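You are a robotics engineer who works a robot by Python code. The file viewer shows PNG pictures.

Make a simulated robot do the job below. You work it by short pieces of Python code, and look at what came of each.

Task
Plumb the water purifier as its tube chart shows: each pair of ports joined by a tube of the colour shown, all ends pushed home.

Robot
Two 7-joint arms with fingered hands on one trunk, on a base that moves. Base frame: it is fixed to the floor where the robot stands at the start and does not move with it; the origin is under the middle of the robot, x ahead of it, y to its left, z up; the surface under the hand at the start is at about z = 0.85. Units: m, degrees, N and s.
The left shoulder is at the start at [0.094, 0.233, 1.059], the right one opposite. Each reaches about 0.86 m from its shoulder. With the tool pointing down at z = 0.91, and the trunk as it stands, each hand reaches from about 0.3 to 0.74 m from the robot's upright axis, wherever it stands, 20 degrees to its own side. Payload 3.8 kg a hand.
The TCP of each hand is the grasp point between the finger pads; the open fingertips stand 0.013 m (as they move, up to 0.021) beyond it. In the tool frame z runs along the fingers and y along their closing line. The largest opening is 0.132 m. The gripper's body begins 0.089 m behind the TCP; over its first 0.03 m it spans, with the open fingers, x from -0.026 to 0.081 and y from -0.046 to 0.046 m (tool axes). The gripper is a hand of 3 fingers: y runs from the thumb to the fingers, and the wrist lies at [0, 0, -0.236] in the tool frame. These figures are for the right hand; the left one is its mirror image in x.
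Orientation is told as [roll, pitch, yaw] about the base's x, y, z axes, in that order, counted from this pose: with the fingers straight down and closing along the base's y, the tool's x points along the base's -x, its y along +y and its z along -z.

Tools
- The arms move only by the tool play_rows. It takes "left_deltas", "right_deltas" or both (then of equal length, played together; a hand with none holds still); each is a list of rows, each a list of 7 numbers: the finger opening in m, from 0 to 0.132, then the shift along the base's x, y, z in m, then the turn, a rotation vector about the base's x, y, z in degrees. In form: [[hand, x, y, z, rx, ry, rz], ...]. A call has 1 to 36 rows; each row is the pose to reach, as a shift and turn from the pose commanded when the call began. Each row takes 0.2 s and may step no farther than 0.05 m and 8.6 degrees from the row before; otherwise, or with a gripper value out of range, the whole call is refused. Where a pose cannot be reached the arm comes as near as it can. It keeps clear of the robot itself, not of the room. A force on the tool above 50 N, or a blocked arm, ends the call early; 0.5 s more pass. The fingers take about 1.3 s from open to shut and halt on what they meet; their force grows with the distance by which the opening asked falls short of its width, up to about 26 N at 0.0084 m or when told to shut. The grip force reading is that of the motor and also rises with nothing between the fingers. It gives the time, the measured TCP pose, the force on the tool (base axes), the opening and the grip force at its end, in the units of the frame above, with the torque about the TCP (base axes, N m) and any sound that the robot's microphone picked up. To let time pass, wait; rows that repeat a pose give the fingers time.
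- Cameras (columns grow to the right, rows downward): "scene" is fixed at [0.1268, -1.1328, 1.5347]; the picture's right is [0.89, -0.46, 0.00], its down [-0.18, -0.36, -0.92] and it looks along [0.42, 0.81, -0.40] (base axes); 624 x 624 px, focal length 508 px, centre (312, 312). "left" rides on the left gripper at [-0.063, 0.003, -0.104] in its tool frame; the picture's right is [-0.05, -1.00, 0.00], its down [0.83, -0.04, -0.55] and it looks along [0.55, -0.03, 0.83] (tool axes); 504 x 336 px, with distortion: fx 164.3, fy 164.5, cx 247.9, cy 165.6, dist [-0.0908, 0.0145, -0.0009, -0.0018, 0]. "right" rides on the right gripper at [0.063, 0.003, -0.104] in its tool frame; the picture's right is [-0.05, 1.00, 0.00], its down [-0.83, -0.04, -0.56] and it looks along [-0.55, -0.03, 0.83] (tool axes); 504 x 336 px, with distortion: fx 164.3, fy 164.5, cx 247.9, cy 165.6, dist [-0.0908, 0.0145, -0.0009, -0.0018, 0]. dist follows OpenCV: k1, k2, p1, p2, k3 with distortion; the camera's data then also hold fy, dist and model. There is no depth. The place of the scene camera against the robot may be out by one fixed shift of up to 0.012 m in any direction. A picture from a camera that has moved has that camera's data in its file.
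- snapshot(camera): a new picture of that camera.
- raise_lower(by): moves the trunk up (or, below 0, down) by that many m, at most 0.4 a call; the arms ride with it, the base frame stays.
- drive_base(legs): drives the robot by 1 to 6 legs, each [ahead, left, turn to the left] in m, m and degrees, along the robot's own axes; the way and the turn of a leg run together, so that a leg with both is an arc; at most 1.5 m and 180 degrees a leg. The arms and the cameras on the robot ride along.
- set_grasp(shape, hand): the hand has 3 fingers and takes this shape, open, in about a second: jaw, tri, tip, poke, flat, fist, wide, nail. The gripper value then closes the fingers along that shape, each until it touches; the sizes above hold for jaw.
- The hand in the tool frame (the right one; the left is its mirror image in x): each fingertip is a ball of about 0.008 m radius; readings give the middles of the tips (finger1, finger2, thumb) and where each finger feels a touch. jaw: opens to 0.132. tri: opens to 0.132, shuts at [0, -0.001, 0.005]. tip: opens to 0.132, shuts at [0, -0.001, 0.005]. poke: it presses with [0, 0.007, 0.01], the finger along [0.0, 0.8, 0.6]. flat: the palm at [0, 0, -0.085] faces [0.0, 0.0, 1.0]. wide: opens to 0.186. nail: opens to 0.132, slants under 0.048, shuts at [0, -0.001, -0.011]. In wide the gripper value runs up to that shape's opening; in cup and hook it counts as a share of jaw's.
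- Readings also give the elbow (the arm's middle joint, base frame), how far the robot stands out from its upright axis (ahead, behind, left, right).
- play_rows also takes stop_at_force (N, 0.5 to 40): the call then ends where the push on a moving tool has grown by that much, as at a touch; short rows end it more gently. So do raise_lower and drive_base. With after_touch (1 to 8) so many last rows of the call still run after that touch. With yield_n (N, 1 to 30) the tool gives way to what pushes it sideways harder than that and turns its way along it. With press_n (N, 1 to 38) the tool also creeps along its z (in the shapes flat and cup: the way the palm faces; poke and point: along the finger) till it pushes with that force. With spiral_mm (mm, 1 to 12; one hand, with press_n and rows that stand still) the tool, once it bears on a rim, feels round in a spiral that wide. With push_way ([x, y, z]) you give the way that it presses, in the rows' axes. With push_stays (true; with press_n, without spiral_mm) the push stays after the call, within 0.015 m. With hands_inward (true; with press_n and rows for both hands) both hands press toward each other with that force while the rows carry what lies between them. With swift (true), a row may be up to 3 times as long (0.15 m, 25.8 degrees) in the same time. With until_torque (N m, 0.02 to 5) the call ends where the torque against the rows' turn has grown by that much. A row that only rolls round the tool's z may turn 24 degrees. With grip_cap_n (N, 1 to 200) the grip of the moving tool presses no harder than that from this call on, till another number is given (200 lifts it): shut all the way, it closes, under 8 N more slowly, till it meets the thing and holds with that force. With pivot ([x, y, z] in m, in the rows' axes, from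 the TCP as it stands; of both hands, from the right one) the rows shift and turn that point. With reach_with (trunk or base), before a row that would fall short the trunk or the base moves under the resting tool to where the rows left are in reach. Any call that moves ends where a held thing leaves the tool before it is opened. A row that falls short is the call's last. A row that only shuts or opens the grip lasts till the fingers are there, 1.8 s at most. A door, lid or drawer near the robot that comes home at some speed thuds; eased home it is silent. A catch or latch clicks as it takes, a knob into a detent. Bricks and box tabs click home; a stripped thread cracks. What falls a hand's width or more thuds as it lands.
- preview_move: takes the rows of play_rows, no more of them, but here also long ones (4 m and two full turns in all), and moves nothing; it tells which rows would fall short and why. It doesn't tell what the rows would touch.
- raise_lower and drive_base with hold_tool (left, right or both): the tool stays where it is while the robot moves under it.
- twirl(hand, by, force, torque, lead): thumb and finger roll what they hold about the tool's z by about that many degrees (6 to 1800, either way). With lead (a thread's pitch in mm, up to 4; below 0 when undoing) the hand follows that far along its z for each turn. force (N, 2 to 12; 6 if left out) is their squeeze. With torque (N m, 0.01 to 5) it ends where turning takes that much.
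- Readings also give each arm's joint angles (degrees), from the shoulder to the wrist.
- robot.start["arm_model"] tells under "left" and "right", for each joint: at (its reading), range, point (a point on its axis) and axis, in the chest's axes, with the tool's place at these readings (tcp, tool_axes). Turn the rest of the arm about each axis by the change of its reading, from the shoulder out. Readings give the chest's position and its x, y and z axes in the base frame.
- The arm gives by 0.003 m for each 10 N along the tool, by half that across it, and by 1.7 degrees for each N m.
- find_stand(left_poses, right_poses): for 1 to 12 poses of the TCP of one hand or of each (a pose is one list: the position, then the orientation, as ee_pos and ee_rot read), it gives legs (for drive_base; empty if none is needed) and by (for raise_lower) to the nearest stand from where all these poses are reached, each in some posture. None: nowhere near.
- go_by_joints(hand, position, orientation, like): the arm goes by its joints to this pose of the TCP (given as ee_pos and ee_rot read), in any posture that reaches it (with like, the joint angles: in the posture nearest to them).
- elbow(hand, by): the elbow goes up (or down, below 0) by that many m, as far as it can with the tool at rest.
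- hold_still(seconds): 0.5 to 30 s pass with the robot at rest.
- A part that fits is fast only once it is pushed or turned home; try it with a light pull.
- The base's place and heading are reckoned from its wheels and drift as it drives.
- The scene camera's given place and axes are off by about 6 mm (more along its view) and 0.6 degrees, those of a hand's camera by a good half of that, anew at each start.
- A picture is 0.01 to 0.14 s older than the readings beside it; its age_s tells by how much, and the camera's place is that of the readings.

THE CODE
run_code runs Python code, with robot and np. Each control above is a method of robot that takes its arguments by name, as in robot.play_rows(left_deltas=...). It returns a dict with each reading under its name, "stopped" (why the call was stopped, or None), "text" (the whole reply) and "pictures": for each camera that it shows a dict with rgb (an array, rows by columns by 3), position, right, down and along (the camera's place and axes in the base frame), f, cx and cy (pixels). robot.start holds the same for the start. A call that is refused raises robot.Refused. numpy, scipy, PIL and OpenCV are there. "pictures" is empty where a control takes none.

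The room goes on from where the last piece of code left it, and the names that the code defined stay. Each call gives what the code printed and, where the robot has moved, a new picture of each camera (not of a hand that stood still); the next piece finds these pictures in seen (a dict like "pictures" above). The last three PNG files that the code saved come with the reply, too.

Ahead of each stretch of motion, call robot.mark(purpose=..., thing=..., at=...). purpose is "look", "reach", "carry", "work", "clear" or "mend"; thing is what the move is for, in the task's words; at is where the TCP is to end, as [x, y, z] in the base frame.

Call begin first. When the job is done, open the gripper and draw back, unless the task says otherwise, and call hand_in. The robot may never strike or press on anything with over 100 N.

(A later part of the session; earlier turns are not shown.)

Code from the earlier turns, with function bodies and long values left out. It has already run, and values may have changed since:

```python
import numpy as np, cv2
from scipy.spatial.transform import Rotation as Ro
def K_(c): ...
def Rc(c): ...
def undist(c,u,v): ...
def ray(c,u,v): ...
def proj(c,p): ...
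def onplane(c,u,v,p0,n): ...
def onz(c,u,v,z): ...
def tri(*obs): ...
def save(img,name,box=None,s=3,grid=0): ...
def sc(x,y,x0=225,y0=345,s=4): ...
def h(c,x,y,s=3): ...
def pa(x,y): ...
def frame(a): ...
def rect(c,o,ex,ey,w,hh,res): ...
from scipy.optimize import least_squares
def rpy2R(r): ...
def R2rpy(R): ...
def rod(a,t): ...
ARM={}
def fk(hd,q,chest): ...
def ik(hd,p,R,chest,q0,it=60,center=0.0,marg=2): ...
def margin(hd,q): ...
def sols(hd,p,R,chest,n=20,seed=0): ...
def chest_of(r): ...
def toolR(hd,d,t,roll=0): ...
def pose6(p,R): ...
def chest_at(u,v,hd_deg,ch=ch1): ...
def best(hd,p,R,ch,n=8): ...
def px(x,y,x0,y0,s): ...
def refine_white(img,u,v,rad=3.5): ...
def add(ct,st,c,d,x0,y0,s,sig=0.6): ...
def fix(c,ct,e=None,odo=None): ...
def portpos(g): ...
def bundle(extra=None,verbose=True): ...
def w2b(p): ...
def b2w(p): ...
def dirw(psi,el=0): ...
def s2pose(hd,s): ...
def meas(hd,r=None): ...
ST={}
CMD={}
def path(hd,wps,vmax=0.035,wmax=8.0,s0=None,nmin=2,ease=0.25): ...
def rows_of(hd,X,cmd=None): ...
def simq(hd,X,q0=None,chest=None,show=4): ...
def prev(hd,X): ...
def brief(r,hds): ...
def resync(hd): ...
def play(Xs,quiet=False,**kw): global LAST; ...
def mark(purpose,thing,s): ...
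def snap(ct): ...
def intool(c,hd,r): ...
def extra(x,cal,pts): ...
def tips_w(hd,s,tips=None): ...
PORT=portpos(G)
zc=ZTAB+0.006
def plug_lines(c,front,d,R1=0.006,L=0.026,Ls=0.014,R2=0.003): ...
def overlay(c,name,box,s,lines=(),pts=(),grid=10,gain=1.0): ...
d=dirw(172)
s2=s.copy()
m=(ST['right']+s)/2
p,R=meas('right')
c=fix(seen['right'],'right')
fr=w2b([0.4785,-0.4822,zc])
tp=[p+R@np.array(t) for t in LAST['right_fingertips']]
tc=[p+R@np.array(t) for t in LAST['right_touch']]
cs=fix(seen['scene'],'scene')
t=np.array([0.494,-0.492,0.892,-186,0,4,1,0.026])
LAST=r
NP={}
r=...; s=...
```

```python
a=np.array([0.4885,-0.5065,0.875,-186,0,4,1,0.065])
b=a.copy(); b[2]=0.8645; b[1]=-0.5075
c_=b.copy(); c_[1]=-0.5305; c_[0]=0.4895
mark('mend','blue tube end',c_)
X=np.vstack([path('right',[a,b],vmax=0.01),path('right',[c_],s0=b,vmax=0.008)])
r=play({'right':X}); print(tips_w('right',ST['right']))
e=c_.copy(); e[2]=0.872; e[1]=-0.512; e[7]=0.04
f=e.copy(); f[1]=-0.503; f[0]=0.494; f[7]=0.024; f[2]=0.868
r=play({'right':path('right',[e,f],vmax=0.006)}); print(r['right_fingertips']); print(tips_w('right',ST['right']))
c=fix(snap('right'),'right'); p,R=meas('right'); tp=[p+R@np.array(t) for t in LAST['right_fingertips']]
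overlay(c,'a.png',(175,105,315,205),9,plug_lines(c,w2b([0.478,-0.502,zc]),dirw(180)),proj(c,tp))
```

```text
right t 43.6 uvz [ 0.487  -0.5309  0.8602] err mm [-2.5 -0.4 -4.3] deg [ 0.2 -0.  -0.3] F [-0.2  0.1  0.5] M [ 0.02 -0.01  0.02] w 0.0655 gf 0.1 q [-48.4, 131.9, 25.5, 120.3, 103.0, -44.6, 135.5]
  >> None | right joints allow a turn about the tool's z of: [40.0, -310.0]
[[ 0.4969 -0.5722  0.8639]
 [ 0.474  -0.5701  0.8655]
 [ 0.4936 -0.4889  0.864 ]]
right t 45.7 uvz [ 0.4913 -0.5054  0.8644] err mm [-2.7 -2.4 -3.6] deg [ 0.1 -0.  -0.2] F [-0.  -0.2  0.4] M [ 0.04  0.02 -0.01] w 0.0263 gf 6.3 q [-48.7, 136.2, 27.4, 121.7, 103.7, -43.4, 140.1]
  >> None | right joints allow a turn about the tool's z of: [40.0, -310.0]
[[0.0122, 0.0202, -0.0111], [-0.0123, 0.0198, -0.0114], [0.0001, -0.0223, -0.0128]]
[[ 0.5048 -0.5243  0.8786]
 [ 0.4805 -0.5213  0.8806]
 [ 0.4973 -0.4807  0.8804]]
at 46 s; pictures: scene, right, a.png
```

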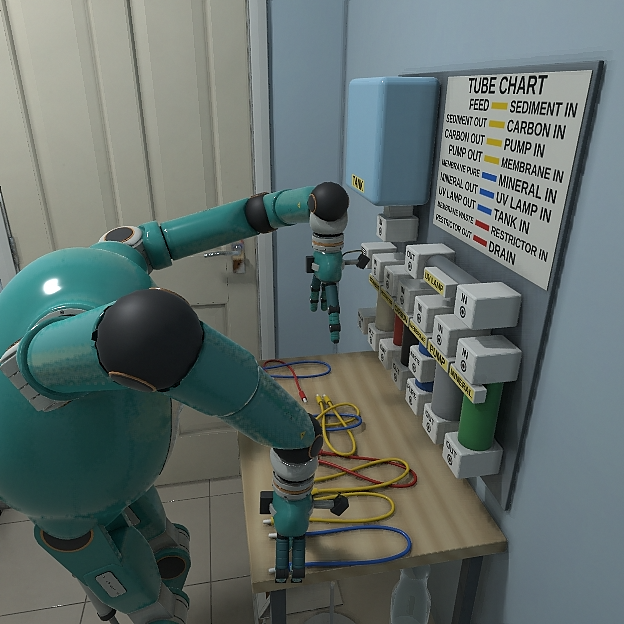

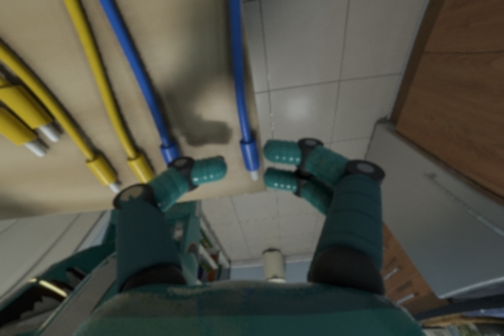

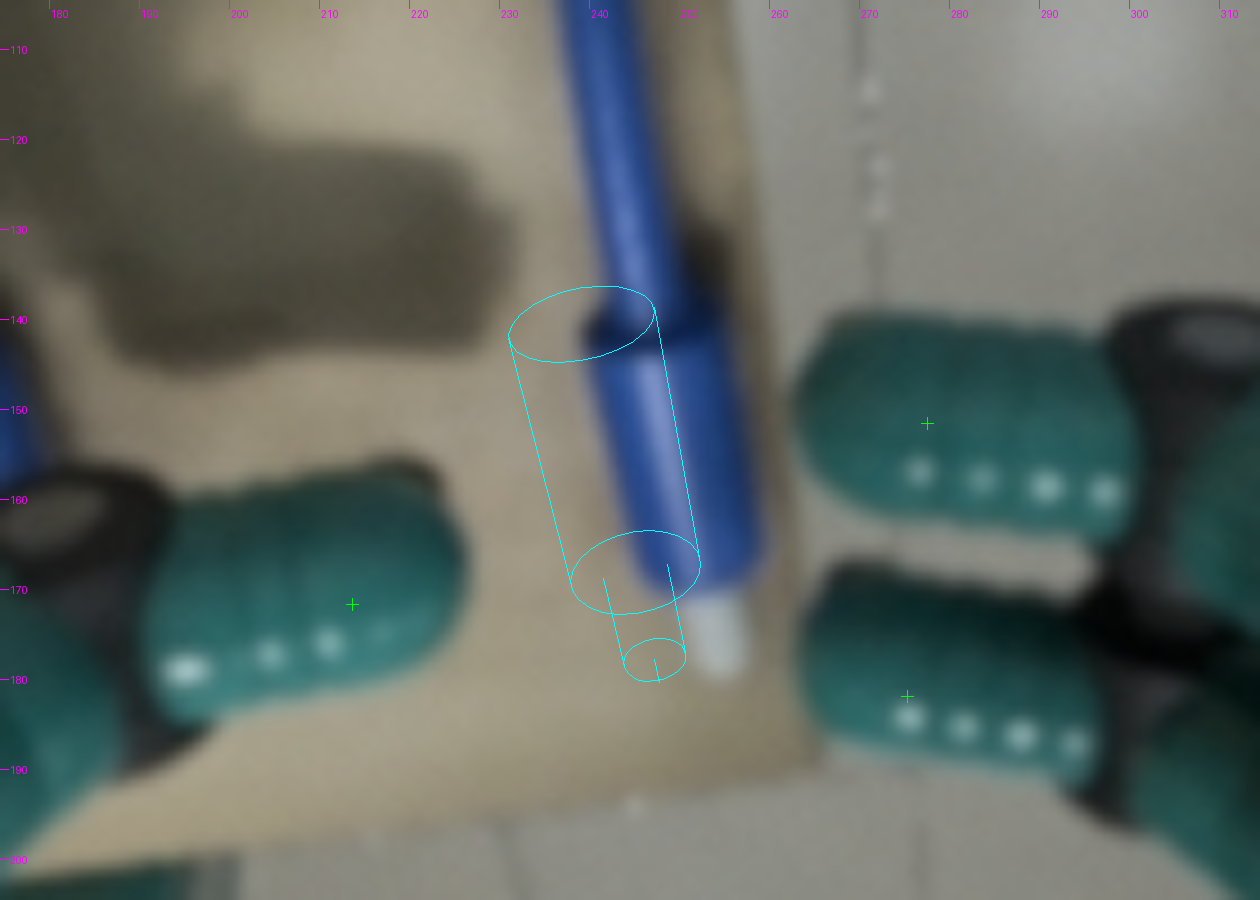

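```python
def free(hd):
    p,R=meas(hd); CMD[hd]=(p,R); ST[hd][:3]=b2w(p)
free('right')
g=np.array([0.4942,-0.5075,0.8505,-180,0,5,3,0.024])
mark('reach','blue tube end',g)
r=play({'right':path('right',[g],vmax=0.005)}); print(tips_w('right',ST['right']))
g2=g.copy(); g2[7]=0
r=play({'right':[g]*5},press_n=3,push_way=[0,0,-1]); print(r['right_fingertips'],r.get('right_touch')); print(tips_w('right',ST['right']))
c=fix(snap('right'),'right'); p,R=meas('right'); tp=[p+R@np.array(t) for t in LAST['right_fingertips']]
overlay(c,'a.png',(175,115,315,215),9,plug_lines(c,w2b([0.4797,-0.508,zc]),dirw(180)),proj(c,tp))
```

```text
right t 47.0 uvz [ 0.4956 -0.5074  0.8507] err mm [1.4 0.1 0.2] deg [ 0.1 -0.2  0.2] F [-0.3 -0.7 -0.3] M [ 0.01 -0.01  0.02] w 0.0238 gf 0.2 q [-52.0, 140.3, 28.1, 120.1, 102.1, -42.0, 136.8]
  >> None | right joints allow a turn about the tool's z of: [40.0, -310.0]
[[ 0.5073 -0.5271  0.8615]
 [ 0.4829 -0.5266  0.8639]
 [ 0.4959 -0.4855  0.8606]]
right t 48.5 uvz [ 0.4946 -0.506   0.8474] err mm [ 0.4  1.5 -3.1] deg [ 0.2 -0.2 -0. ] F [0.  0.  3.2] M [ 0.08 -0.01  0.01] w 0.0241 gf 0.1 q [-52.7, 140.8, 28.2, 119.8, 102.0, -41.3, 137.0]
  >> None | right joints allow a turn about the tool's z of: [30.0, -310.0]
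[[0.0122, 0.0202, -0.0111], [-0.0123, 0.0198, -0.0114], [0.0001, -0.0211, -0.0129]] [None, None, [0.0015, -0.0217, -0.0042]]
[[ 0.5077 -0.5257  0.8584]
 [ 0.4833 -0.5252  0.8607]
 [ 0.4958 -0.4843  0.8592]]
at 49 s; pictures: scene, right, a.png
```

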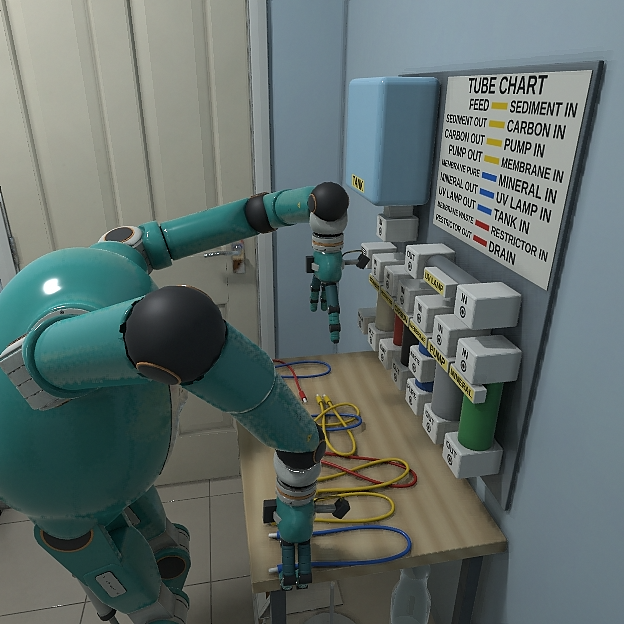

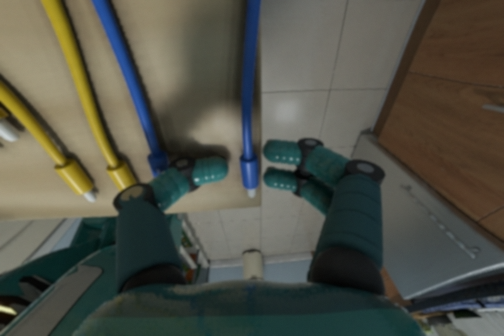

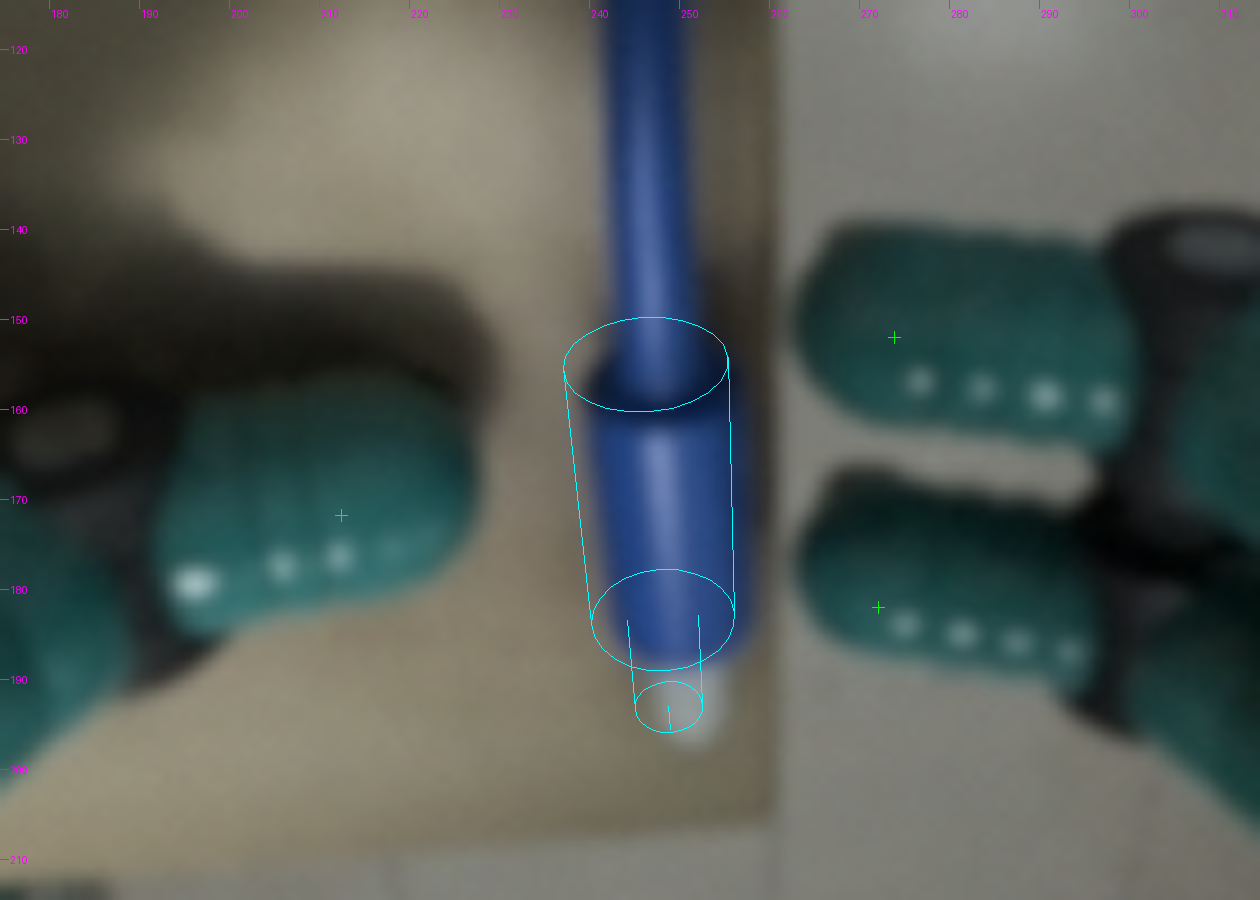

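```python
TIPOBS=[('right',c if False else seen['right'],LAST,[(275,150.5),(274,177.5),(216,169)])]
s=ST['right'].copy(); s[0]-=0.003; s[1]-=0.002; s2=s.copy(); s2[7]=0
r=play({'right':[s,s,s2,s2]},press_n=3,push_way=[0,0,-1],grip_cap_n=12); print(r['right_fingertips'],r.get('right_touch')); print(tips_w('right',ST['right']))
c=fix(snap('right'),'right'); p,R=meas('right'); tp=[p+R@np.array(t) for t in LAST['right_fingertips']]
overlay(c,'a.png',(195,125,295,215),11,[],proj(c,tp),gain=1.4)
```

```text
right t 50.2 uvz [ 0.4928 -0.51    0.8477] err mm [ 1.2 -1.9  0.3] deg [-0.1  0.   0. ] F [ 0.3 -2.4  0.2] M [-0.01 -0.02  0.01] w 0.0111 gf 12.4 q [-52.3, 140.1, 27.6, 120.3, 101.3, -41.4, 137.2]
  >> None | right joints allow a turn about the tool's z of: [40.0, -310.0]
[[0.011, 0.0133, -0.0105], [-0.0115, 0.0104, -0.0113], [0.0003, -0.0129, -0.0127]] [[0.0145, 0.0085, -0.0053], [-0.0108, 0.0037, -0.0102], [-0.0018, -0.007, -0.01]]
[[ 0.5047 -0.5228  0.8579]
 [ 0.4823 -0.5197  0.8604]
 [ 0.4942 -0.4965  0.8597]]
at 50 s; pictures: scene, right, a.png
```

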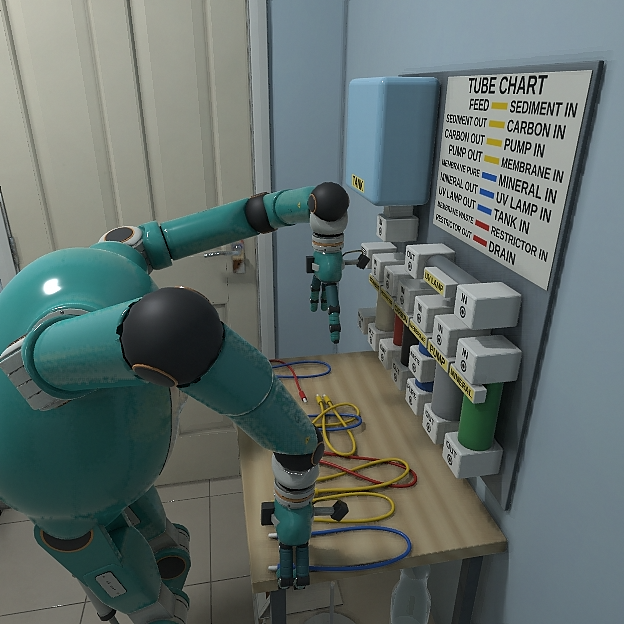

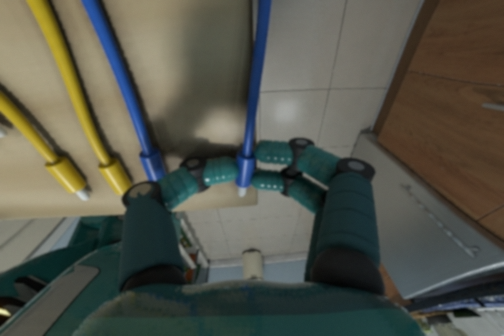

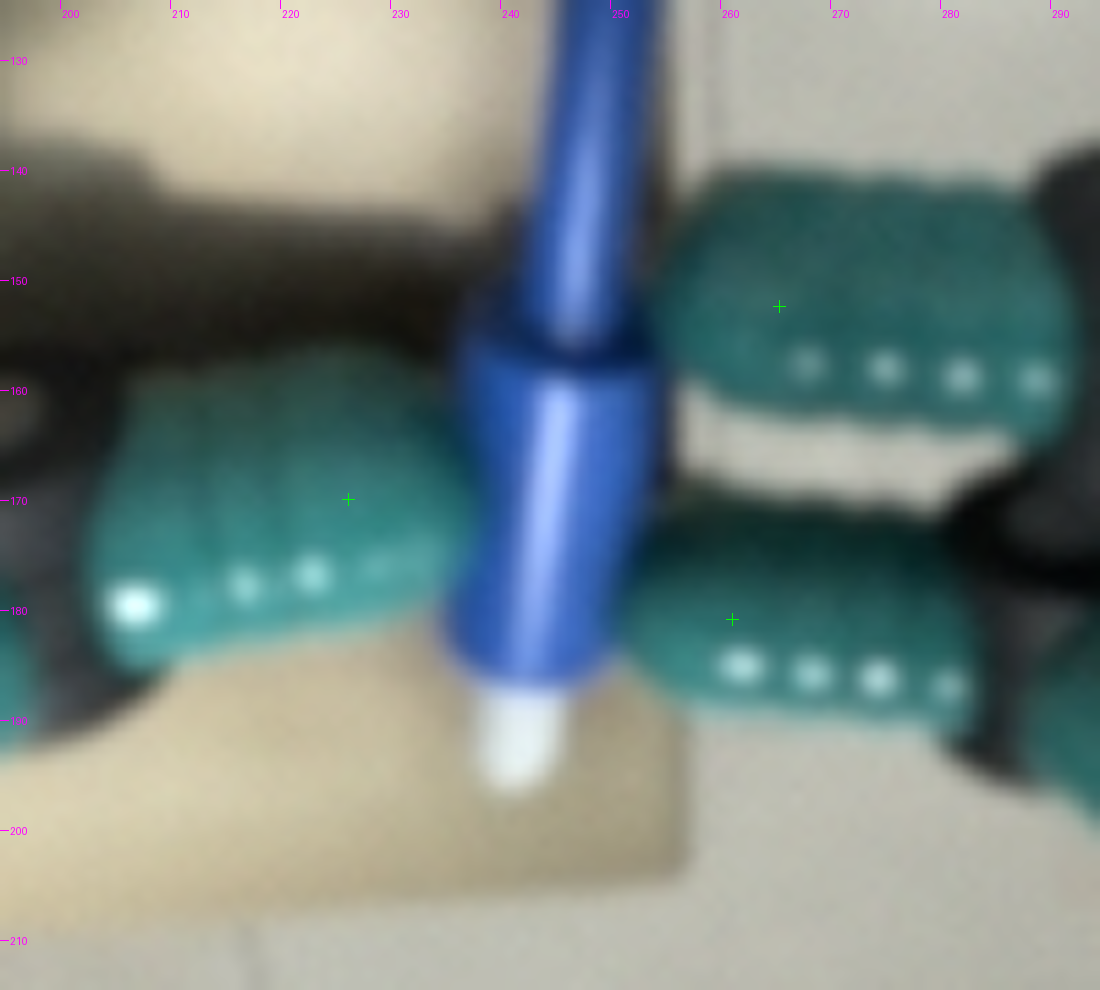

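```python
s=ST['right'].copy(); s[7]=0; t=s.copy(); t[2]=0.93; t[1]+=0.005
mark('carry','blue tube end',t)
r=play({'right':path('right',[t],vmax=0.009)}); print(r['right_fingertips'],r.get('right_touch')); free('right')
c=fix(snap('right'),'right'); p,R=meas('right'); tp=[p+R@np.array(t) for t in LAST['right_fingertips']]
overlay(c,'a.png',(195,125,295,215),11,[],proj(c,tp),gain=1.4)
save(snap('scene')['rgb'],'b.png',(245,460,425,590),6,10)
```

```text
right t 53.2 uvz [ 0.4921 -0.5031  0.9283] err mm [-0.7  1.9 -1.7] deg [ 0.  0. -0.] F [ 0.2 -0.  -0.5] M [0.01 0.07 0.01] w 0.007 gf 8.6 q [-35.2, 131.0, 27.1, 124.7, 108.3, -57.3, 133.1]
  >> None | right joints allow a turn about the tool's z of: [50.0, -300.0]
[[0.0119, 0.0131, -0.0099], [-0.0115, 0.0104, -0.0113], [-0.0001, -0.0128, -0.0107]] [[0.0089, 0.0071, -0.0098], [-0.011, 0.0045, -0.008], [-0.0019, -0.0071, -0.0096]]
at 53 s; pictures: scene, right, a.png, b.png
```

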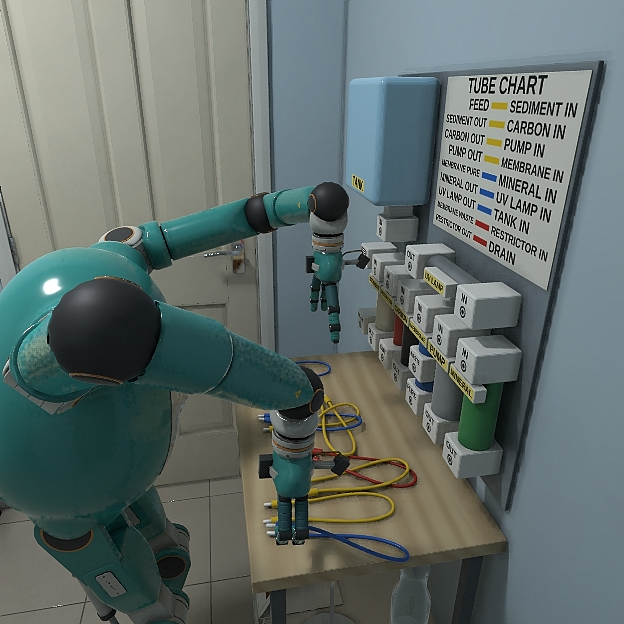

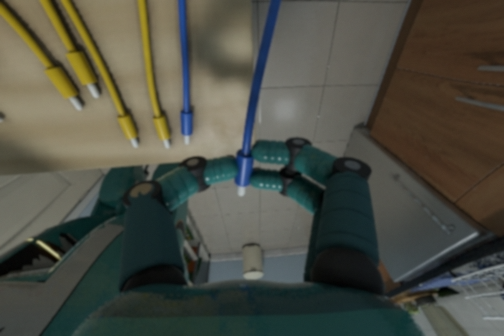

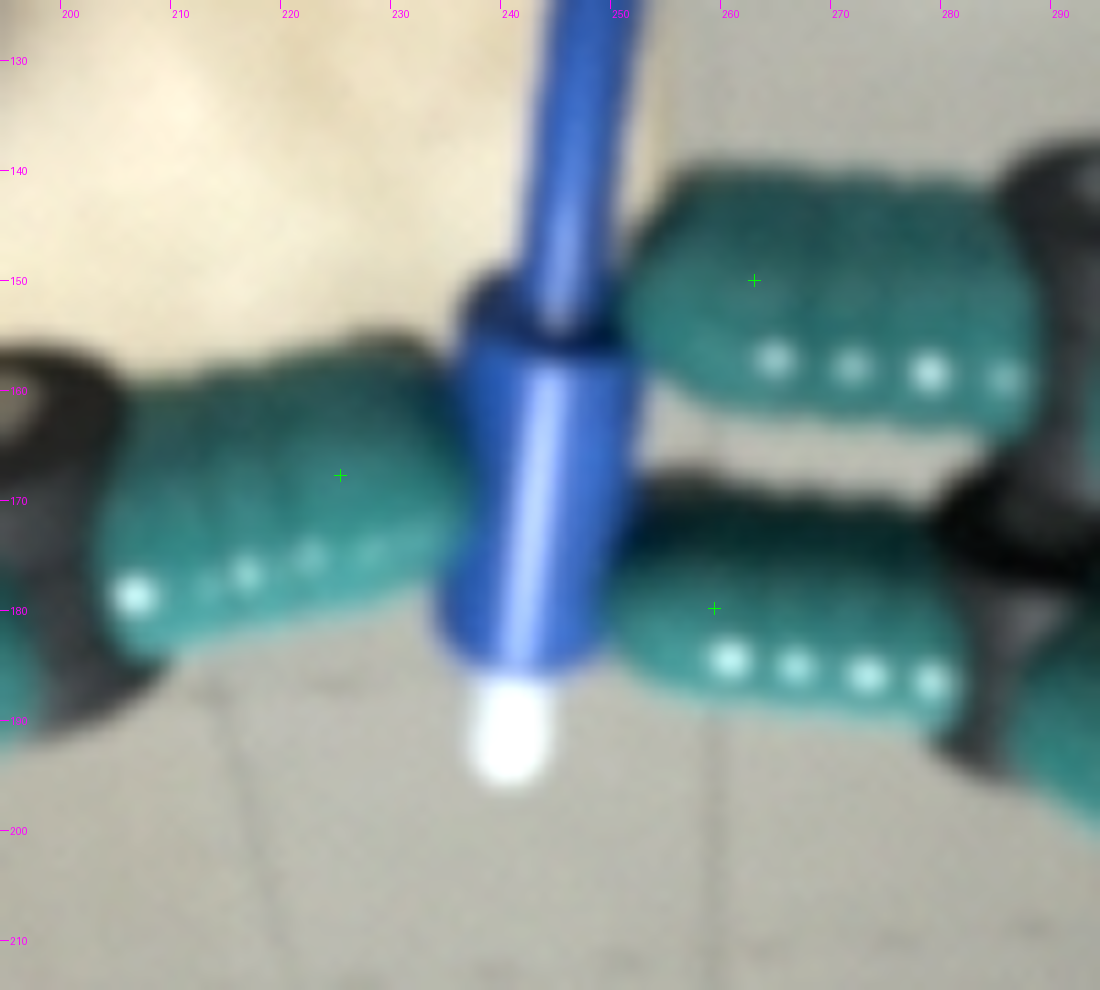

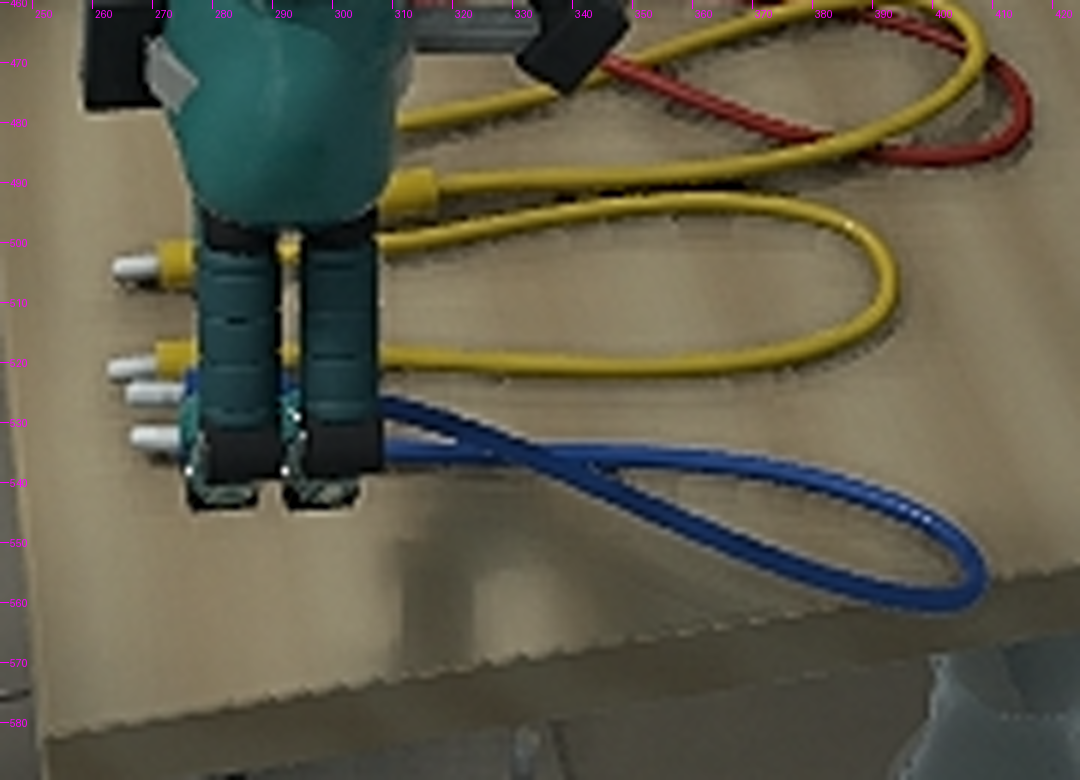

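```python
TIPOBS.append(('right',snap('right'),LAST,[(263,151),(261,179),(226,168.5)]))
print(b2w(PORT['uv_in']))
X=path('right',[[0.52,-0.49,1.07,-165,0,5,0,0],[0.60,-0.46,1.19,-90,0,5,0,0],[0.705,-0.4213,1.218,3,0,10,0,0]],vmax=0.03,wmax=7.5)
print(len(X)); q=simq('right',X); prev('right',X)
```

```text
[ 0.7754 -0.4207  1.226 ]
30
0 [-33. 130.  28. 124. 110. -59. 132.] 0.0 elb [ 0.31 -0.64  1.34]
4 [-21. 127.  34. 118. 122. -78. 116.] 0.0 elb [ 0.29 -0.64  1.35]
8 [-22. 133.  45. 105. 128. -89.  87.] 0.0 elb [ 0.31 -0.62  1.38]
12 [-27. 138.  54.  95. 128. -95.  57.] 0.0 elb [ 0.32 -0.6   1.39]
16 [-31. 142.  59.  88. 126. -96.  27.] 0.0001 elb [ 0.34 -0.58  1.39]
20 [ -41.  145.   73.   80.  120. -100.   -1.] 0.0002 elb [ 0.37 -0.57  1.37]
22 [ -52.  145.   89.   78.  112. -103.  -14.] 0.0048 elb [ 0.39 -0.58  1.35]
23 [ -52.  145.   89.   78.  112. -102.  -21.] 0.0084 elb [ 0.39 -0.58  1.35]
24 [-46. 145.  81.  77. 115. -98. -30.] 0.0153 elb [ 0.38 -0.57  1.36]
25 [-47. 145.  81.  76. 115. -96. -37.] 0.0214 elb [ 0.38 -0.57  1.36]
26 [-47. 145.  81.  75. 115. -95. -45.] 0.0251 elb [ 0.38 -0.57  1.36]
27 [-47. 145.  81.  74. 115. -93. -52.] 0.0287 elb [ 0.38 -0.57  1.36]
28 [-47. 145.  81.  73. 116. -92. -58.] 0.0315 elb [ 0.38 -0.57  1.36]
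29 [-48. 145.  81.  73. 116. -92. -61.] 0.0326 elb [ 0.38 -0.57  1.36]
right hand would fall short: row 25, 26, 27, 28, 29, 30 (row 25: joint 2 at its end (1 is at the shoulder); short by 0.01 m and 8.0 degrees; another posture of the arm reaches the last pose; with reach_with the robot looks for a place from which the rows are in reach)
right fingertips at the last pose, as now bent (base frame): [[0.554, -0.581, 1.227], [0.577, -0.588, 1.232], [0.56, -0.608, 1.23]]
at 53 s; pictures: scene
```

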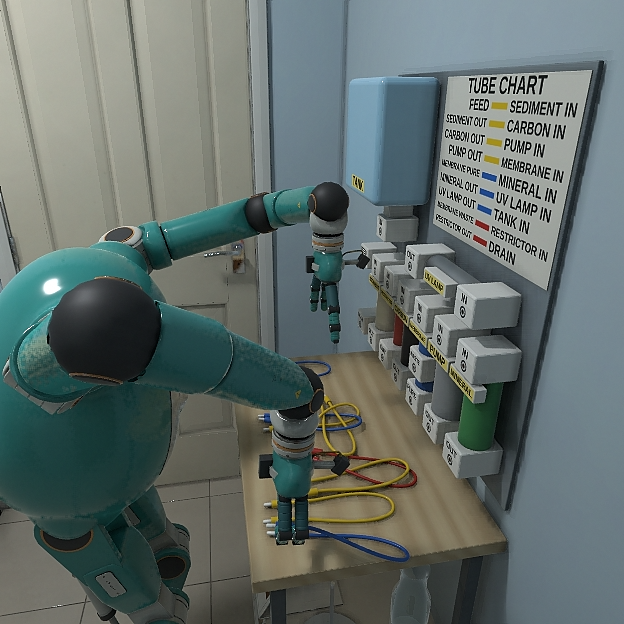

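```python
ch=chest_of(LAST); q0=np.array(LAST['right_joint angles'])
def elbow_sweep(hd,s,n=30):
    p,R=s2pose(hd,s); out=[]; rg=np.random.default_rng(1); rr=ARM[hd]['rng']
    for i in range(n):
        q,e=ik(hd,p,R,chest_of(LAST),rg.uniform(rr[:,0]*0.8,rr[:,1]*0.8),center=0.05 if i%2 else 0.0)
        if e<1e-3: out.append(q)
    return sorted(out,key=lambda q:(q[5]>0,q[1]>107,q[0]))
for s in ([0.705,-0.4213,1.218,3,0,10,0,0],[0.762,-0.4213,1.218,3,0,10,0,0],[0.762,-0.447,0.96,3,0,10,0,0],[0.492,-0.42,0.85,-180,0,5,3,0]):
    print(s)
    for q in elbow_sweep('right',s): print('  ',q.round(),round(margin('right',q)),b2w(fk('right',q,ch)[2][3]).round(2))
```

```text
[0.705, -0.4213, 1.218, 3, 0, 10, 0, 0]
   [ 105.   65.  -52.   80.   95. -113.  -53.] 2 [ 0.46 -0.58  1.29]
   [ 105.   66.  -53.   80.   95. -113.  -53.] 2 [ 0.46 -0.58  1.29]
   [ 105.   66.  -54.   80.   95. -112.  -53.] 3 [ 0.46 -0.58  1.3 ]
   [ 107.   67.  -58.   80.   98. -110.  -53.] 5 [ 0.46 -0.58  1.3 ]
   [ 108.   67.  -59.   80.   98. -110.  -53.] 5 [ 0.45 -0.58  1.31]
   [ 126.   -6.   89.   80.  -94. -113. -143.] 2 [ 0.49 -0.23  1.3 ]
   [ 127.   -6.   91.   80.  -95. -112. -142.] 3 [ 0.49 -0.23  1.31]
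   [ 131.   -6.   98.   80.  -99. -108. -142.] 7 [ 0.48 -0.23  1.32]
   [ 142.   68. -116.   80.  124.  -86.  -62.] 28 [ 0.4  -0.56  1.41]
   [ 149.   65. -127.   80.  131.  -81.  -66.] 20 [ 0.39 -0.54  1.43]
   [108.  67. -58.  80. -82. 110. 127.] 5 [ 0.45 -0.58  1.3 ]
   [122.  70. -82.  80. -71.  99. 125.] 16 [ 0.43 -0.58  1.35]
   [128.  -6.  92.  80.  84. 111.  38.] 4 [ 0.48 -0.23  1.31]
   [131.  -6.  98.  80.  81. 108.  38.] 7 [ 0.48 -0.23  1.32]
   [142.  -2. 116.  80.  69.  96.  41.] 19 [ 0.45 -0.23  1.37]
   [ 152.   63. -134.   80.  -45.   79.  112.] 13 [ 0.38 -0.53  1.44]
   [153.   6. 137.  79.  52.  83.  49.] 10 [ 0.42 -0.26  1.43]
[0.762, -0.4213, 1.218, 3, 0, 10, 0, 0]
   [ 107.   56.  -54.   61.   87. -112.  -63.] 3 [ 0.49 -0.53  1.3 ]
   [ 108.   57.  -56.   61.   89. -111.  -63.] 4 [ 0.49 -0.53  1.3 ]
   [ 109.   57.  -58.   61.   90. -110.  -63.] 5 [ 0.49 -0.53  1.3 ]
   [ 110.   58.  -60.   61.   92. -109.  -63.] 6 [ 0.48 -0.54  1.31]
   [ 110.   58.  -61.   61.   92. -109.  -63.] 6 [ 0.48 -0.54  1.31]
   [ 111.   58.  -62.   62.   92. -109.  -63.] 6 [ 0.48 -0.54  1.31]
   [ 122.    2.   87.   62.  -85. -113. -131.] 2 [ 0.51 -0.28  1.3 ]
   [ 127.    2.   97.   62.  -93. -107. -131.] 8 [ 0.5  -0.27  1.32]
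   [ 135.   59. -113.   62.  124.  -89.  -70.] 26 [ 0.44 -0.52  1.39]
   [ 135.   59. -114.   62.  125.  -88.  -70.] 27 [ 0.44 -0.52  1.39]
   [ 139.   57. -122.   61.  131.  -85.  -73.] 25 [ 0.44 -0.51  1.41]
   [108.  57. -55.  61. -92. 112. 117.] 3 [ 0.49 -0.53  1.3 ]
   [109.  57. -58.  61. -90. 110. 117.] 5 [ 0.49 -0.53  1.3 ]
   [123.   2.  89.  62.  93. 112.  49.] 3 [ 0.51 -0.28  1.3 ]
   [125.  61. -93.  62. -68.  96. 114.] 19 [ 0.46 -0.53  1.36]
   [127.   2.  95.  62.  88. 108.  49.] 7 [ 0.5  -0.27  1.32]
   [137.   5. 118.  61.  70.  96.  52.] 19 [ 0.48 -0.28  1.37]
   [144.  11. 135.  61.  54.  88.  56.] 12 [ 0.46 -0.29  1.4 ]
   [ 144.   54. -136.   61.  -39.   81.  103.] 11 [ 0.43 -0.49  1.42]
[0.762, -0.447, 0.96, 3, 0, 10, 0, 0]
   [  61.   43.  -18.   82.   52. -110.  -67.] 5 [ 0.47 -0.55  1.06]
   [  62.   44.  -19.   82.   53. -109.  -67.] 6 [ 0.47 -0.55  1.07]
   [  66.   52.  -32.   82.   65. -101.  -62.] 14 [ 0.47 -0.58  1.1 ]
   [  78.   -7.   59.   83.  -46. -113. -130.] 2 [ 0.5  -0.29  1.06]
   [  81.   -9.   63.   83.  -50. -110. -132.] 5 [ 0.5  -0.28  1.07]
   [ 94.  66. -84.  83.  94. -73. -56.] 42 [ 0.46 -0.6   1.23]
   [ 94.  66. -85.  83.  95. -73. -56.] 42 [ 0.46 -0.6   1.23]
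   [ 94.  66. -85.  83.  95. -73. -56.] 42 [ 0.46 -0.6   1.23]
   [ 110.   65. -111.   83.  108.  -60.  -59.] 36 [ 0.47 -0.57  1.29]
   [ 114.   64. -117.   83.  112.  -57.  -60.] 30 [ 0.47 -0.57  1.3 ]
   [ 119.   61. -127.   82.  119.  -53.  -63.] 20 [ 0.47 -0.55  1.32]
   [  64.   50.  -29.   82. -118.  103.  117.] 12 [ 0.47 -0.57  1.09]
   [  69.   56.  -41.   82. -109.   96.  121.] 19 [ 0.47 -0.59  1.13]
   [ 83. -10.  67.  83. 127. 108.  46.] 7 [ 0.5  -0.28  1.08]
   [ 91. -12.  80.  83. 117. 101.  41.] 11 [ 0.51 -0.26  1.11]
   [ 96.  67. -88.  83. -84.  71. 123.] 44 [ 0.46 -0.59  1.24]
   [119.  -6. 126.  82.  87.  72.  36.] 17 [ 0.51 -0.25  1.25]
   [ 125.   57. -138.   82.  -51.   47.  112.] 9 [ 0.47 -0.53  1.34]
   [126.   1. 140.  82.  75.  62.  37.] 7 [ 0.51 -0.26  1.29]
[0.492, -0.42, 0.85, -180, 0, 5, 3, 0]
   [  32.   58.  -28.  130.   68. -111.  150.] 4 [ 0.34 -0.64  1.02]
   [  35.   62.  -32.  130.   71. -106.  152.] 9 [ 0.35 -0.65  1.04]
   [  37.   64.  -35.  130.   72. -104.  153.] 11 [ 0.35 -0.66  1.05]
   [ 42.  69. -42. 130.  74. -98. 155.] 14 [ 0.36 -0.66  1.08]
   [ 50.  73. -52. 131.  77. -90. 157.] 13 [ 0.37 -0.67  1.12]
   [ 56.  76. -61. 131.  78. -86. 158.] 13 [ 0.38 -0.67  1.14]
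   [ 61.  77. -67. 131.  79. -83. 158.] 13 [ 0.38 -0.67  1.15]
   [ 65.  78. -71. 131.  80. -80. 159.] 13 [ 0.38 -0.67  1.17]
   [  38.   66.  -37.  130. -107.  102.  -27.] 13 [ 0.35 -0.66  1.06]
   [  40.   67.  -39.  130. -106.  100.  -26.] 14 [ 0.36 -0.66  1.07]
   [  43.   70.  -44.  130. -105.   96.  -25.] 14 [ 0.36 -0.66  1.09]
at 53 s; pictures: none, as the robot has not moved
```

```python
def simjoint(hd,qa,qb,n=11):
    for t in np.linspace(0,1,n):
        q=qa+(qb-qa)*t; P,T,pts,_=fk(hd,q,chest_of(LAST)); dd=b2w(T[:,0]*(-1 if hd=='right' else 1))
        print(round(t,1),'tcp',b2w(P).round(3),'z',b2w(T[:,2]).round(2),'psi',round(np.degrees(np.arctan2(dd[1],dd[0]))),'wrist',b2w(pts[5]).round(2),'elb',b2w(pts[3]).round(2))
s=[0.68,-0.4213,1.218,3,0,10,0,0]; p,R=s2pose('right',s)
for like in ([110,70,-62,85,100,-108,-52],[130,72,-95,85,115,-95,-55]):
    qb,e=ik('right',p,R,ch,like); print(qb.round(),e); simjoint('right',q0,qb)
```

```text
[ 109.   71.  -61.   87.  102. -108.  -49.] 2.841357195211035e-06
0.0 tcp [ 0.491 -0.504  0.928] z [-0.08 -0.05 -1.  ] psi 180 wrist [ 0.51 -0.49  1.16] elb [ 0.32 -0.64  1.34]
0.1 tcp [ 0.523 -0.546  0.968] z [ 0.02 -0.07 -1.  ] psi -169 wrist [ 0.52 -0.53  1.2 ] elb [ 0.28 -0.66  1.34]
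0.2 tcp [ 0.544 -0.576  1.   ] z [ 0.09 -0.05 -0.99] psi -157 wrist [ 0.52 -0.56  1.23] elb [ 0.26 -0.67  1.32]
0.3 tcp [ 0.561 -0.594  1.022] z [ 0.15 -0.01 -0.99] psi -143 wrist [ 0.53 -0.59  1.26] elb [ 0.25 -0.69  1.3 ]
0.4 tcp [ 0.578 -0.596  1.037] z [ 0.18  0.05 -0.98] psi -127 wrist [ 0.54 -0.61  1.27] elb [ 0.25 -0.7   1.27]
0.5 tcp [ 0.599 -0.586  1.05 ] z [ 0.19  0.11 -0.97] psi -108 wrist [ 0.55 -0.61  1.28] elb [ 0.27 -0.7   1.24]
0.6 tcp [ 0.623 -0.563  1.066] z [ 0.19  0.17 -0.97] psi -87 wrist [ 0.58 -0.6   1.29] elb [ 0.3  -0.7   1.23]
0.7 tcp [ 0.646 -0.531  1.089] z [ 0.17  0.19 -0.97] psi -65 wrist [ 0.61 -0.58  1.32] elb [ 0.34 -0.68  1.23]
0.8 tcp [ 0.665 -0.494  1.122] z [ 0.15  0.17 -0.97] psi -43 wrist [ 0.63 -0.53  1.35] elb [ 0.38 -0.66  1.24]
0.9 tcp [ 0.677 -0.456  1.165] z [ 0.15  0.11 -0.98] psi -20 wrist [ 0.64 -0.48  1.4 ] elb [ 0.42 -0.63  1.27]
1.0 tcp [ 0.68  -0.421  1.218] z [ 0.17  0.01 -0.98] psi 3 wrist [ 0.64 -0.42  1.45] elb [ 0.44 -0.59  1.31]
[131.  74. -94.  87. 115. -94. -54.] 0.00015329202826374567
0.0 tcp [ 0.491 -0.504  0.928] z [-0.08 -0.05 -1.  ] psi 180 wrist [ 0.51 -0.49  1.16] elb [ 0.32 -0.64  1.34]
0.1 tcp [ 0.52  -0.548  0.965] z [ 0.01 -0.05 -1.  ] psi -170 wrist [ 0.52 -0.54  1.2 ] elb [ 0.28 -0.66  1.34]
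0.2 tcp [ 0.54  -0.576  0.992] z [ 0.09 -0.01 -1.  ] psi -158 wrist [ 0.52 -0.57  1.23] elb [ 0.25 -0.67  1.32]
0.3 tcp [ 0.557 -0.588  1.008] z [ 0.14  0.05 -0.99] psi -144 wrist [ 0.52 -0.6   1.24] elb [ 0.24 -0.69  1.3 ]
0.4 tcp [ 0.577 -0.584  1.019] z [ 0.17  0.14 -0.98] psi -128 wrist [ 0.54 -0.62  1.25] elb [ 0.25 -0.7   1.27]
0.5 tcp [ 0.601 -0.564  1.029] z [ 0.17  0.21 -0.96] psi -108 wrist [ 0.56 -0.61  1.26] elb [ 0.27 -0.7   1.25]
0.6 tcp [ 0.627 -0.534  1.046] z [ 0.15  0.26 -0.95] psi -86 wrist [ 0.59 -0.6   1.27] elb [ 0.31 -0.69  1.24]
0.7 tcp [ 0.65  -0.499  1.072] z [ 0.13  0.27 -0.95] psi -62 wrist [ 0.62 -0.56  1.3 ] elb [ 0.35 -0.68  1.25]
0.8 tcp [ 0.668 -0.466  1.108] z [ 0.11  0.23 -0.97] psi -40 wrist [ 0.64 -0.52  1.34] elb [ 0.38 -0.65  1.28]
0.9 tcp [ 0.678 -0.439  1.157] z [ 0.12  0.14 -0.98] psi -18 wrist [ 0.65 -0.47  1.39] elb [ 0.4  -0.62  1.32]
1.0 tcp [ 0.68  -0.421  1.218] z [ 0.17  0.01 -0.98] psi 3 wrist [ 0.64 -0.42  1.45] elb [ 0.4  -0.59  1.37]
at 53 s; pictures: none, as the robot has not moved
```

```python
def gojoints(hd,s,like):
    global LAST
    s=np.array(s,float); p,R=s2pose(hd,s); qb,e=ik(hd,p,R,chest_of(LAST),like)
    r=robot.go_by_joints(hand=hd,position=[float(t) for t in p],orientation=[float(t) for t in R2rpy(R)],like=[float(t) for t in qb]); LAST=r
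    g=ST[hd][7]; ST[hd]=s.copy(); ST[hd][7]=g; CMD[hd]=(p,R); brief(r,[hd])
    if r['stopped']: resync(hd)
    return r
s=[0.695,-0.4213,1.218,3,0,10,0,0]
mark('carry','blue tube end to UV LAMP IN',s)
r=gojoints('right',s,[120,72,-78,82,108,-100,-53]); print(r['right_fingertips'],r.get('right_touch'))
```

```text
Traceback (most recent call last):
  File "code36", line 11, in <module>
    r=gojoints('right',s,[120,72,-78,82,108,-100,-53]); print(r['right_fingertips'],r.get('right_touch'))
  File "code36", line 5, in gojoints
    r=robot.go_by_joints(hand=hd,position=[float(t) for t in p],orientation=[float(t) for t in R2rpy(R)],like=[float(t) for t in qb]); LAST=r
Refused: it found no way there; nothing moved
at 53 s; pictures: scene
```

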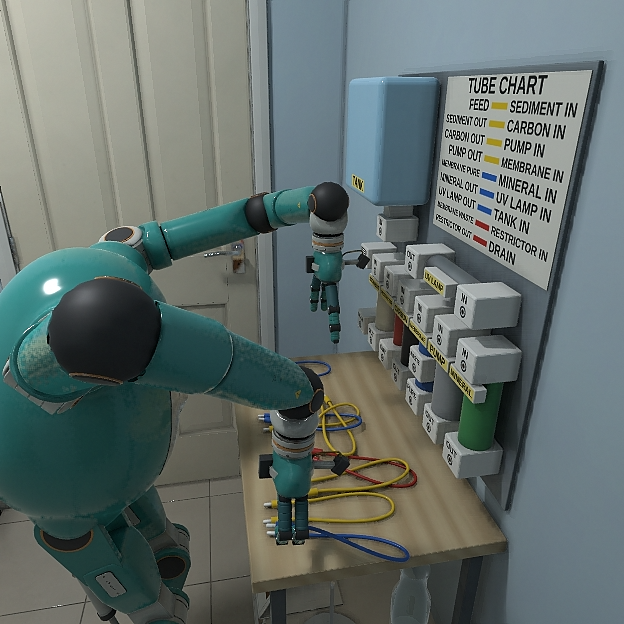

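```python
def pose2s(hd,p,R,ref):
    s=np.array(ref,float).copy(); s[:3]=b2w(p)
    def f(a):
        t=s.copy(); t[3],t[4],t[6]=a; return Ro.from_matrix(s2pose(hd,t)[1]@R.T).as_rotvec()
    s[3],s[4],s[6]=least_squares(f,[s[3],s[4],s[6]]).x; return s
def jpath(hd,qa,qb,n):
    out=[]; ref=ST[hd].copy(); Pa=fk(hd,qa,chest_of(LAST))[0]; off=CMD[hd][0]-Pa
    for t in np.linspace(0,1,n+1)[1:]:
        P,T,_,_=fk(hd,qa+(qb-qa)*t,chest_of(LAST)); ref=pose2s(hd,P+off*(1-t),T,ref); out.append(ref)
    return np.array(out)
p,R=s2pose('right',[0.695,-0.4213,1.218,3,0,10,0,0]); qb,e=ik('right',p,R,ch,[110,70,-62,85,100,-108,-52])
X=jpath('right',q0,qb,30); prev('right',X)
for k in (0.4,0.5,0.6,0.7): print((q0+(qb-q0)*k).round(), X[int(k*30)-1].round(3))
```

```text
every row is in reach
right fingertips at the last pose, as now bent (base frame): [[0.544, -0.579, 1.227], [0.567, -0.586, 1.232], [0.55, -0.606, 1.23]]
[ 23. 106.  -9. 108. 105. -78.  59.] [   0.584   -0.603    1.035 -126.419  -14.003    5.       6.975    0.   ]
[ 37. 100. -17. 104. 105. -83.  41.] [   0.607   -0.593    1.047 -107.72   -15.196    5.       9.012    0.   ]
[ 52.  94. -26.  99. 104. -88.  22.] [  0.632  -0.569   1.062 -86.757 -14.502   5.     11.813   0.   ]
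[ 66.  88. -35.  95. 103. -93.   4.] [  0.657  -0.536   1.085 -64.441 -11.124   5.     14.07    0.   ]
at 53 s; pictures: scene
```

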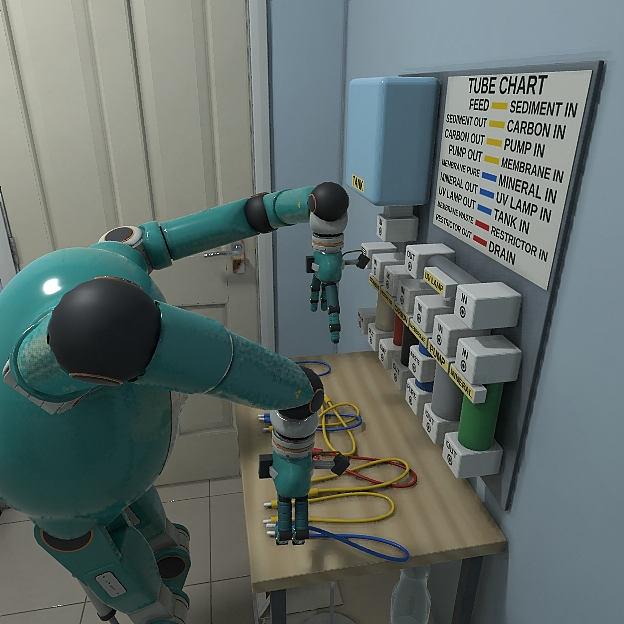

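```python
Xd=jpath('right',q0,qb,8); X=path('right',Xd,vmax=0.03,wmax=7.5); print(len(X))
t=robot.preview_move(right_deltas=rows_of('right',X))['text']; print(t)
if t.startswith('every'):
    mark('carry','blue tube end to UV LAMP IN',X[-1])
    r=play({'right':X}); print(r['right_fingertips'],r.get('right_touch')); free('right')
```

```text
28
right hand would fall short: row 27, 28 (row 27: joint 2 at its end (1 is at the shoulder); short by 0.016 m and 6.0 degrees; another posture of the arm reaches the last pose; with reach_with the robot looks for a place from which the rows are in reach)
right fingertips at the last pose, as now bent (base frame): [[0.544, -0.579, 1.227], [0.567, -0.586, 1.232], [0.55, -0.606, 1.23]]
at 53 s; pictures: scene
```

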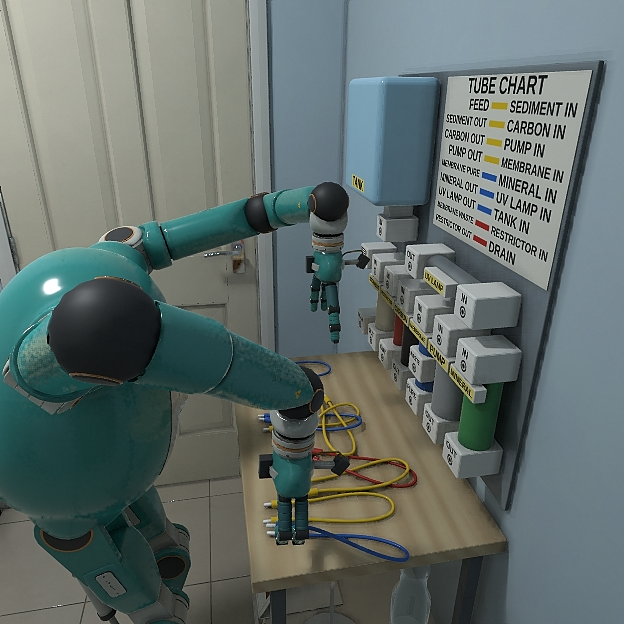

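```python
X=jpath('right',q0,qb,20); done=False
for k in (0.8,0.7,0.6,0.55):
    s=X[int(round(k*20))-1]
    mark('carry','blue tube end to UV LAMP IN',s)
    try:
        r=gojoints('right',s,q0+(qb-q0)*k); done=True; print(k); break
    except robot.Refused as e: print(k,e)
if done: print(r['right_fingertips'],r.get('right_touch')); free('right')
```

```text
0.8 it found no way there; nothing moved
0.7 it found no way there; nothing moved
0.6 it found no way there; nothing moved
0.55 it found no way there; nothing moved
at 53 s; pictures: scene
```

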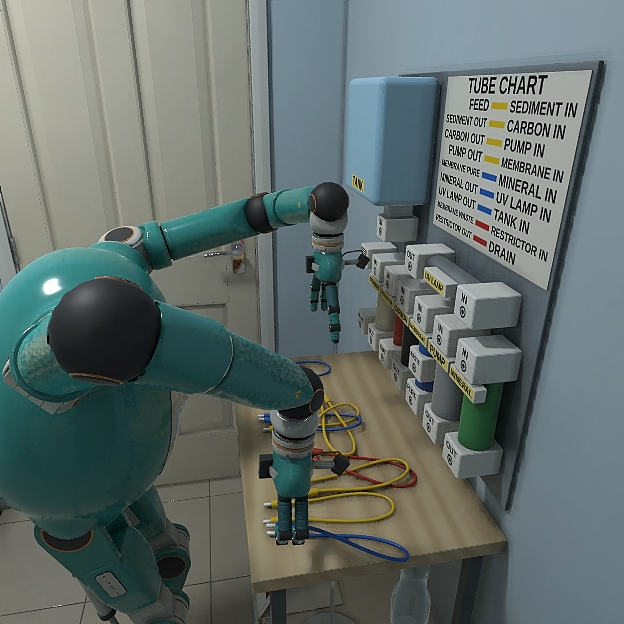

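```python
X=jpath('right',q0,qb,30)
Xt=np.vstack([X,[[0.73,-0.4213,1.218,3,0,10,0,0],[0.765,-0.4213,1.218,3,0,10,0,0]]]); prev('right',Xt)
mark('carry','blue tube end to UV LAMP IN',X[-1])
r=play({'right':X[:14]}); print(r['right_fingertips'],r.get('right_touch'), b2w(r['right_elbow']))
prev('right',Xt[14:])
```

```text
every row is in reach
right fingertips at the last pose, as now bent (base frame): [[0.612, -0.598, 1.227], [0.634, -0.605, 1.232], [0.618, -0.624, 1.23]]
right t 56.4 uvz [ 0.5983 -0.5989  1.0423] err mm [-0.4 -1.2 -0.3] deg [-0.2 -0.1 -0.2] F [ 0.3  0.1 -0.2] M [ 0.    0.   -0.05] w 0.0052 gf 12.3 q [-19.7, 115.7, 27.2, 101.7, 115.2, -68.7, 42.0]
  >> None | right joints allow a turn about the tool's z of: [130.0, -210.0]
[[0.0119, 0.0131, -0.0099], [-0.0127, 0.009, -0.0097], [-0.0001, -0.0128, -0.0107]] [[0.0075, 0.0058, -0.0029], [-0.01, 0.0039, -0.0078], [-0.0022, -0.0068, -0.0058]] [ 0.2577 -0.6815  1.3059]
right hand would fall short: row 16, 17, 18 (row 16: joint 2 at its end (1 is at the shoulder); short by 0.022 m and 8.0 degrees; another posture of the arm reaches the last pose; with reach_with the robot looks for a place from which the rows are in reach)
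right fingertips at the last pose, as now bent (base frame): [[0.612, -0.598, 1.227], [0.634, -0.606, 1.231], [0.618, -0.624, 1.23]]
at 56 s; pictures: scene, right
```

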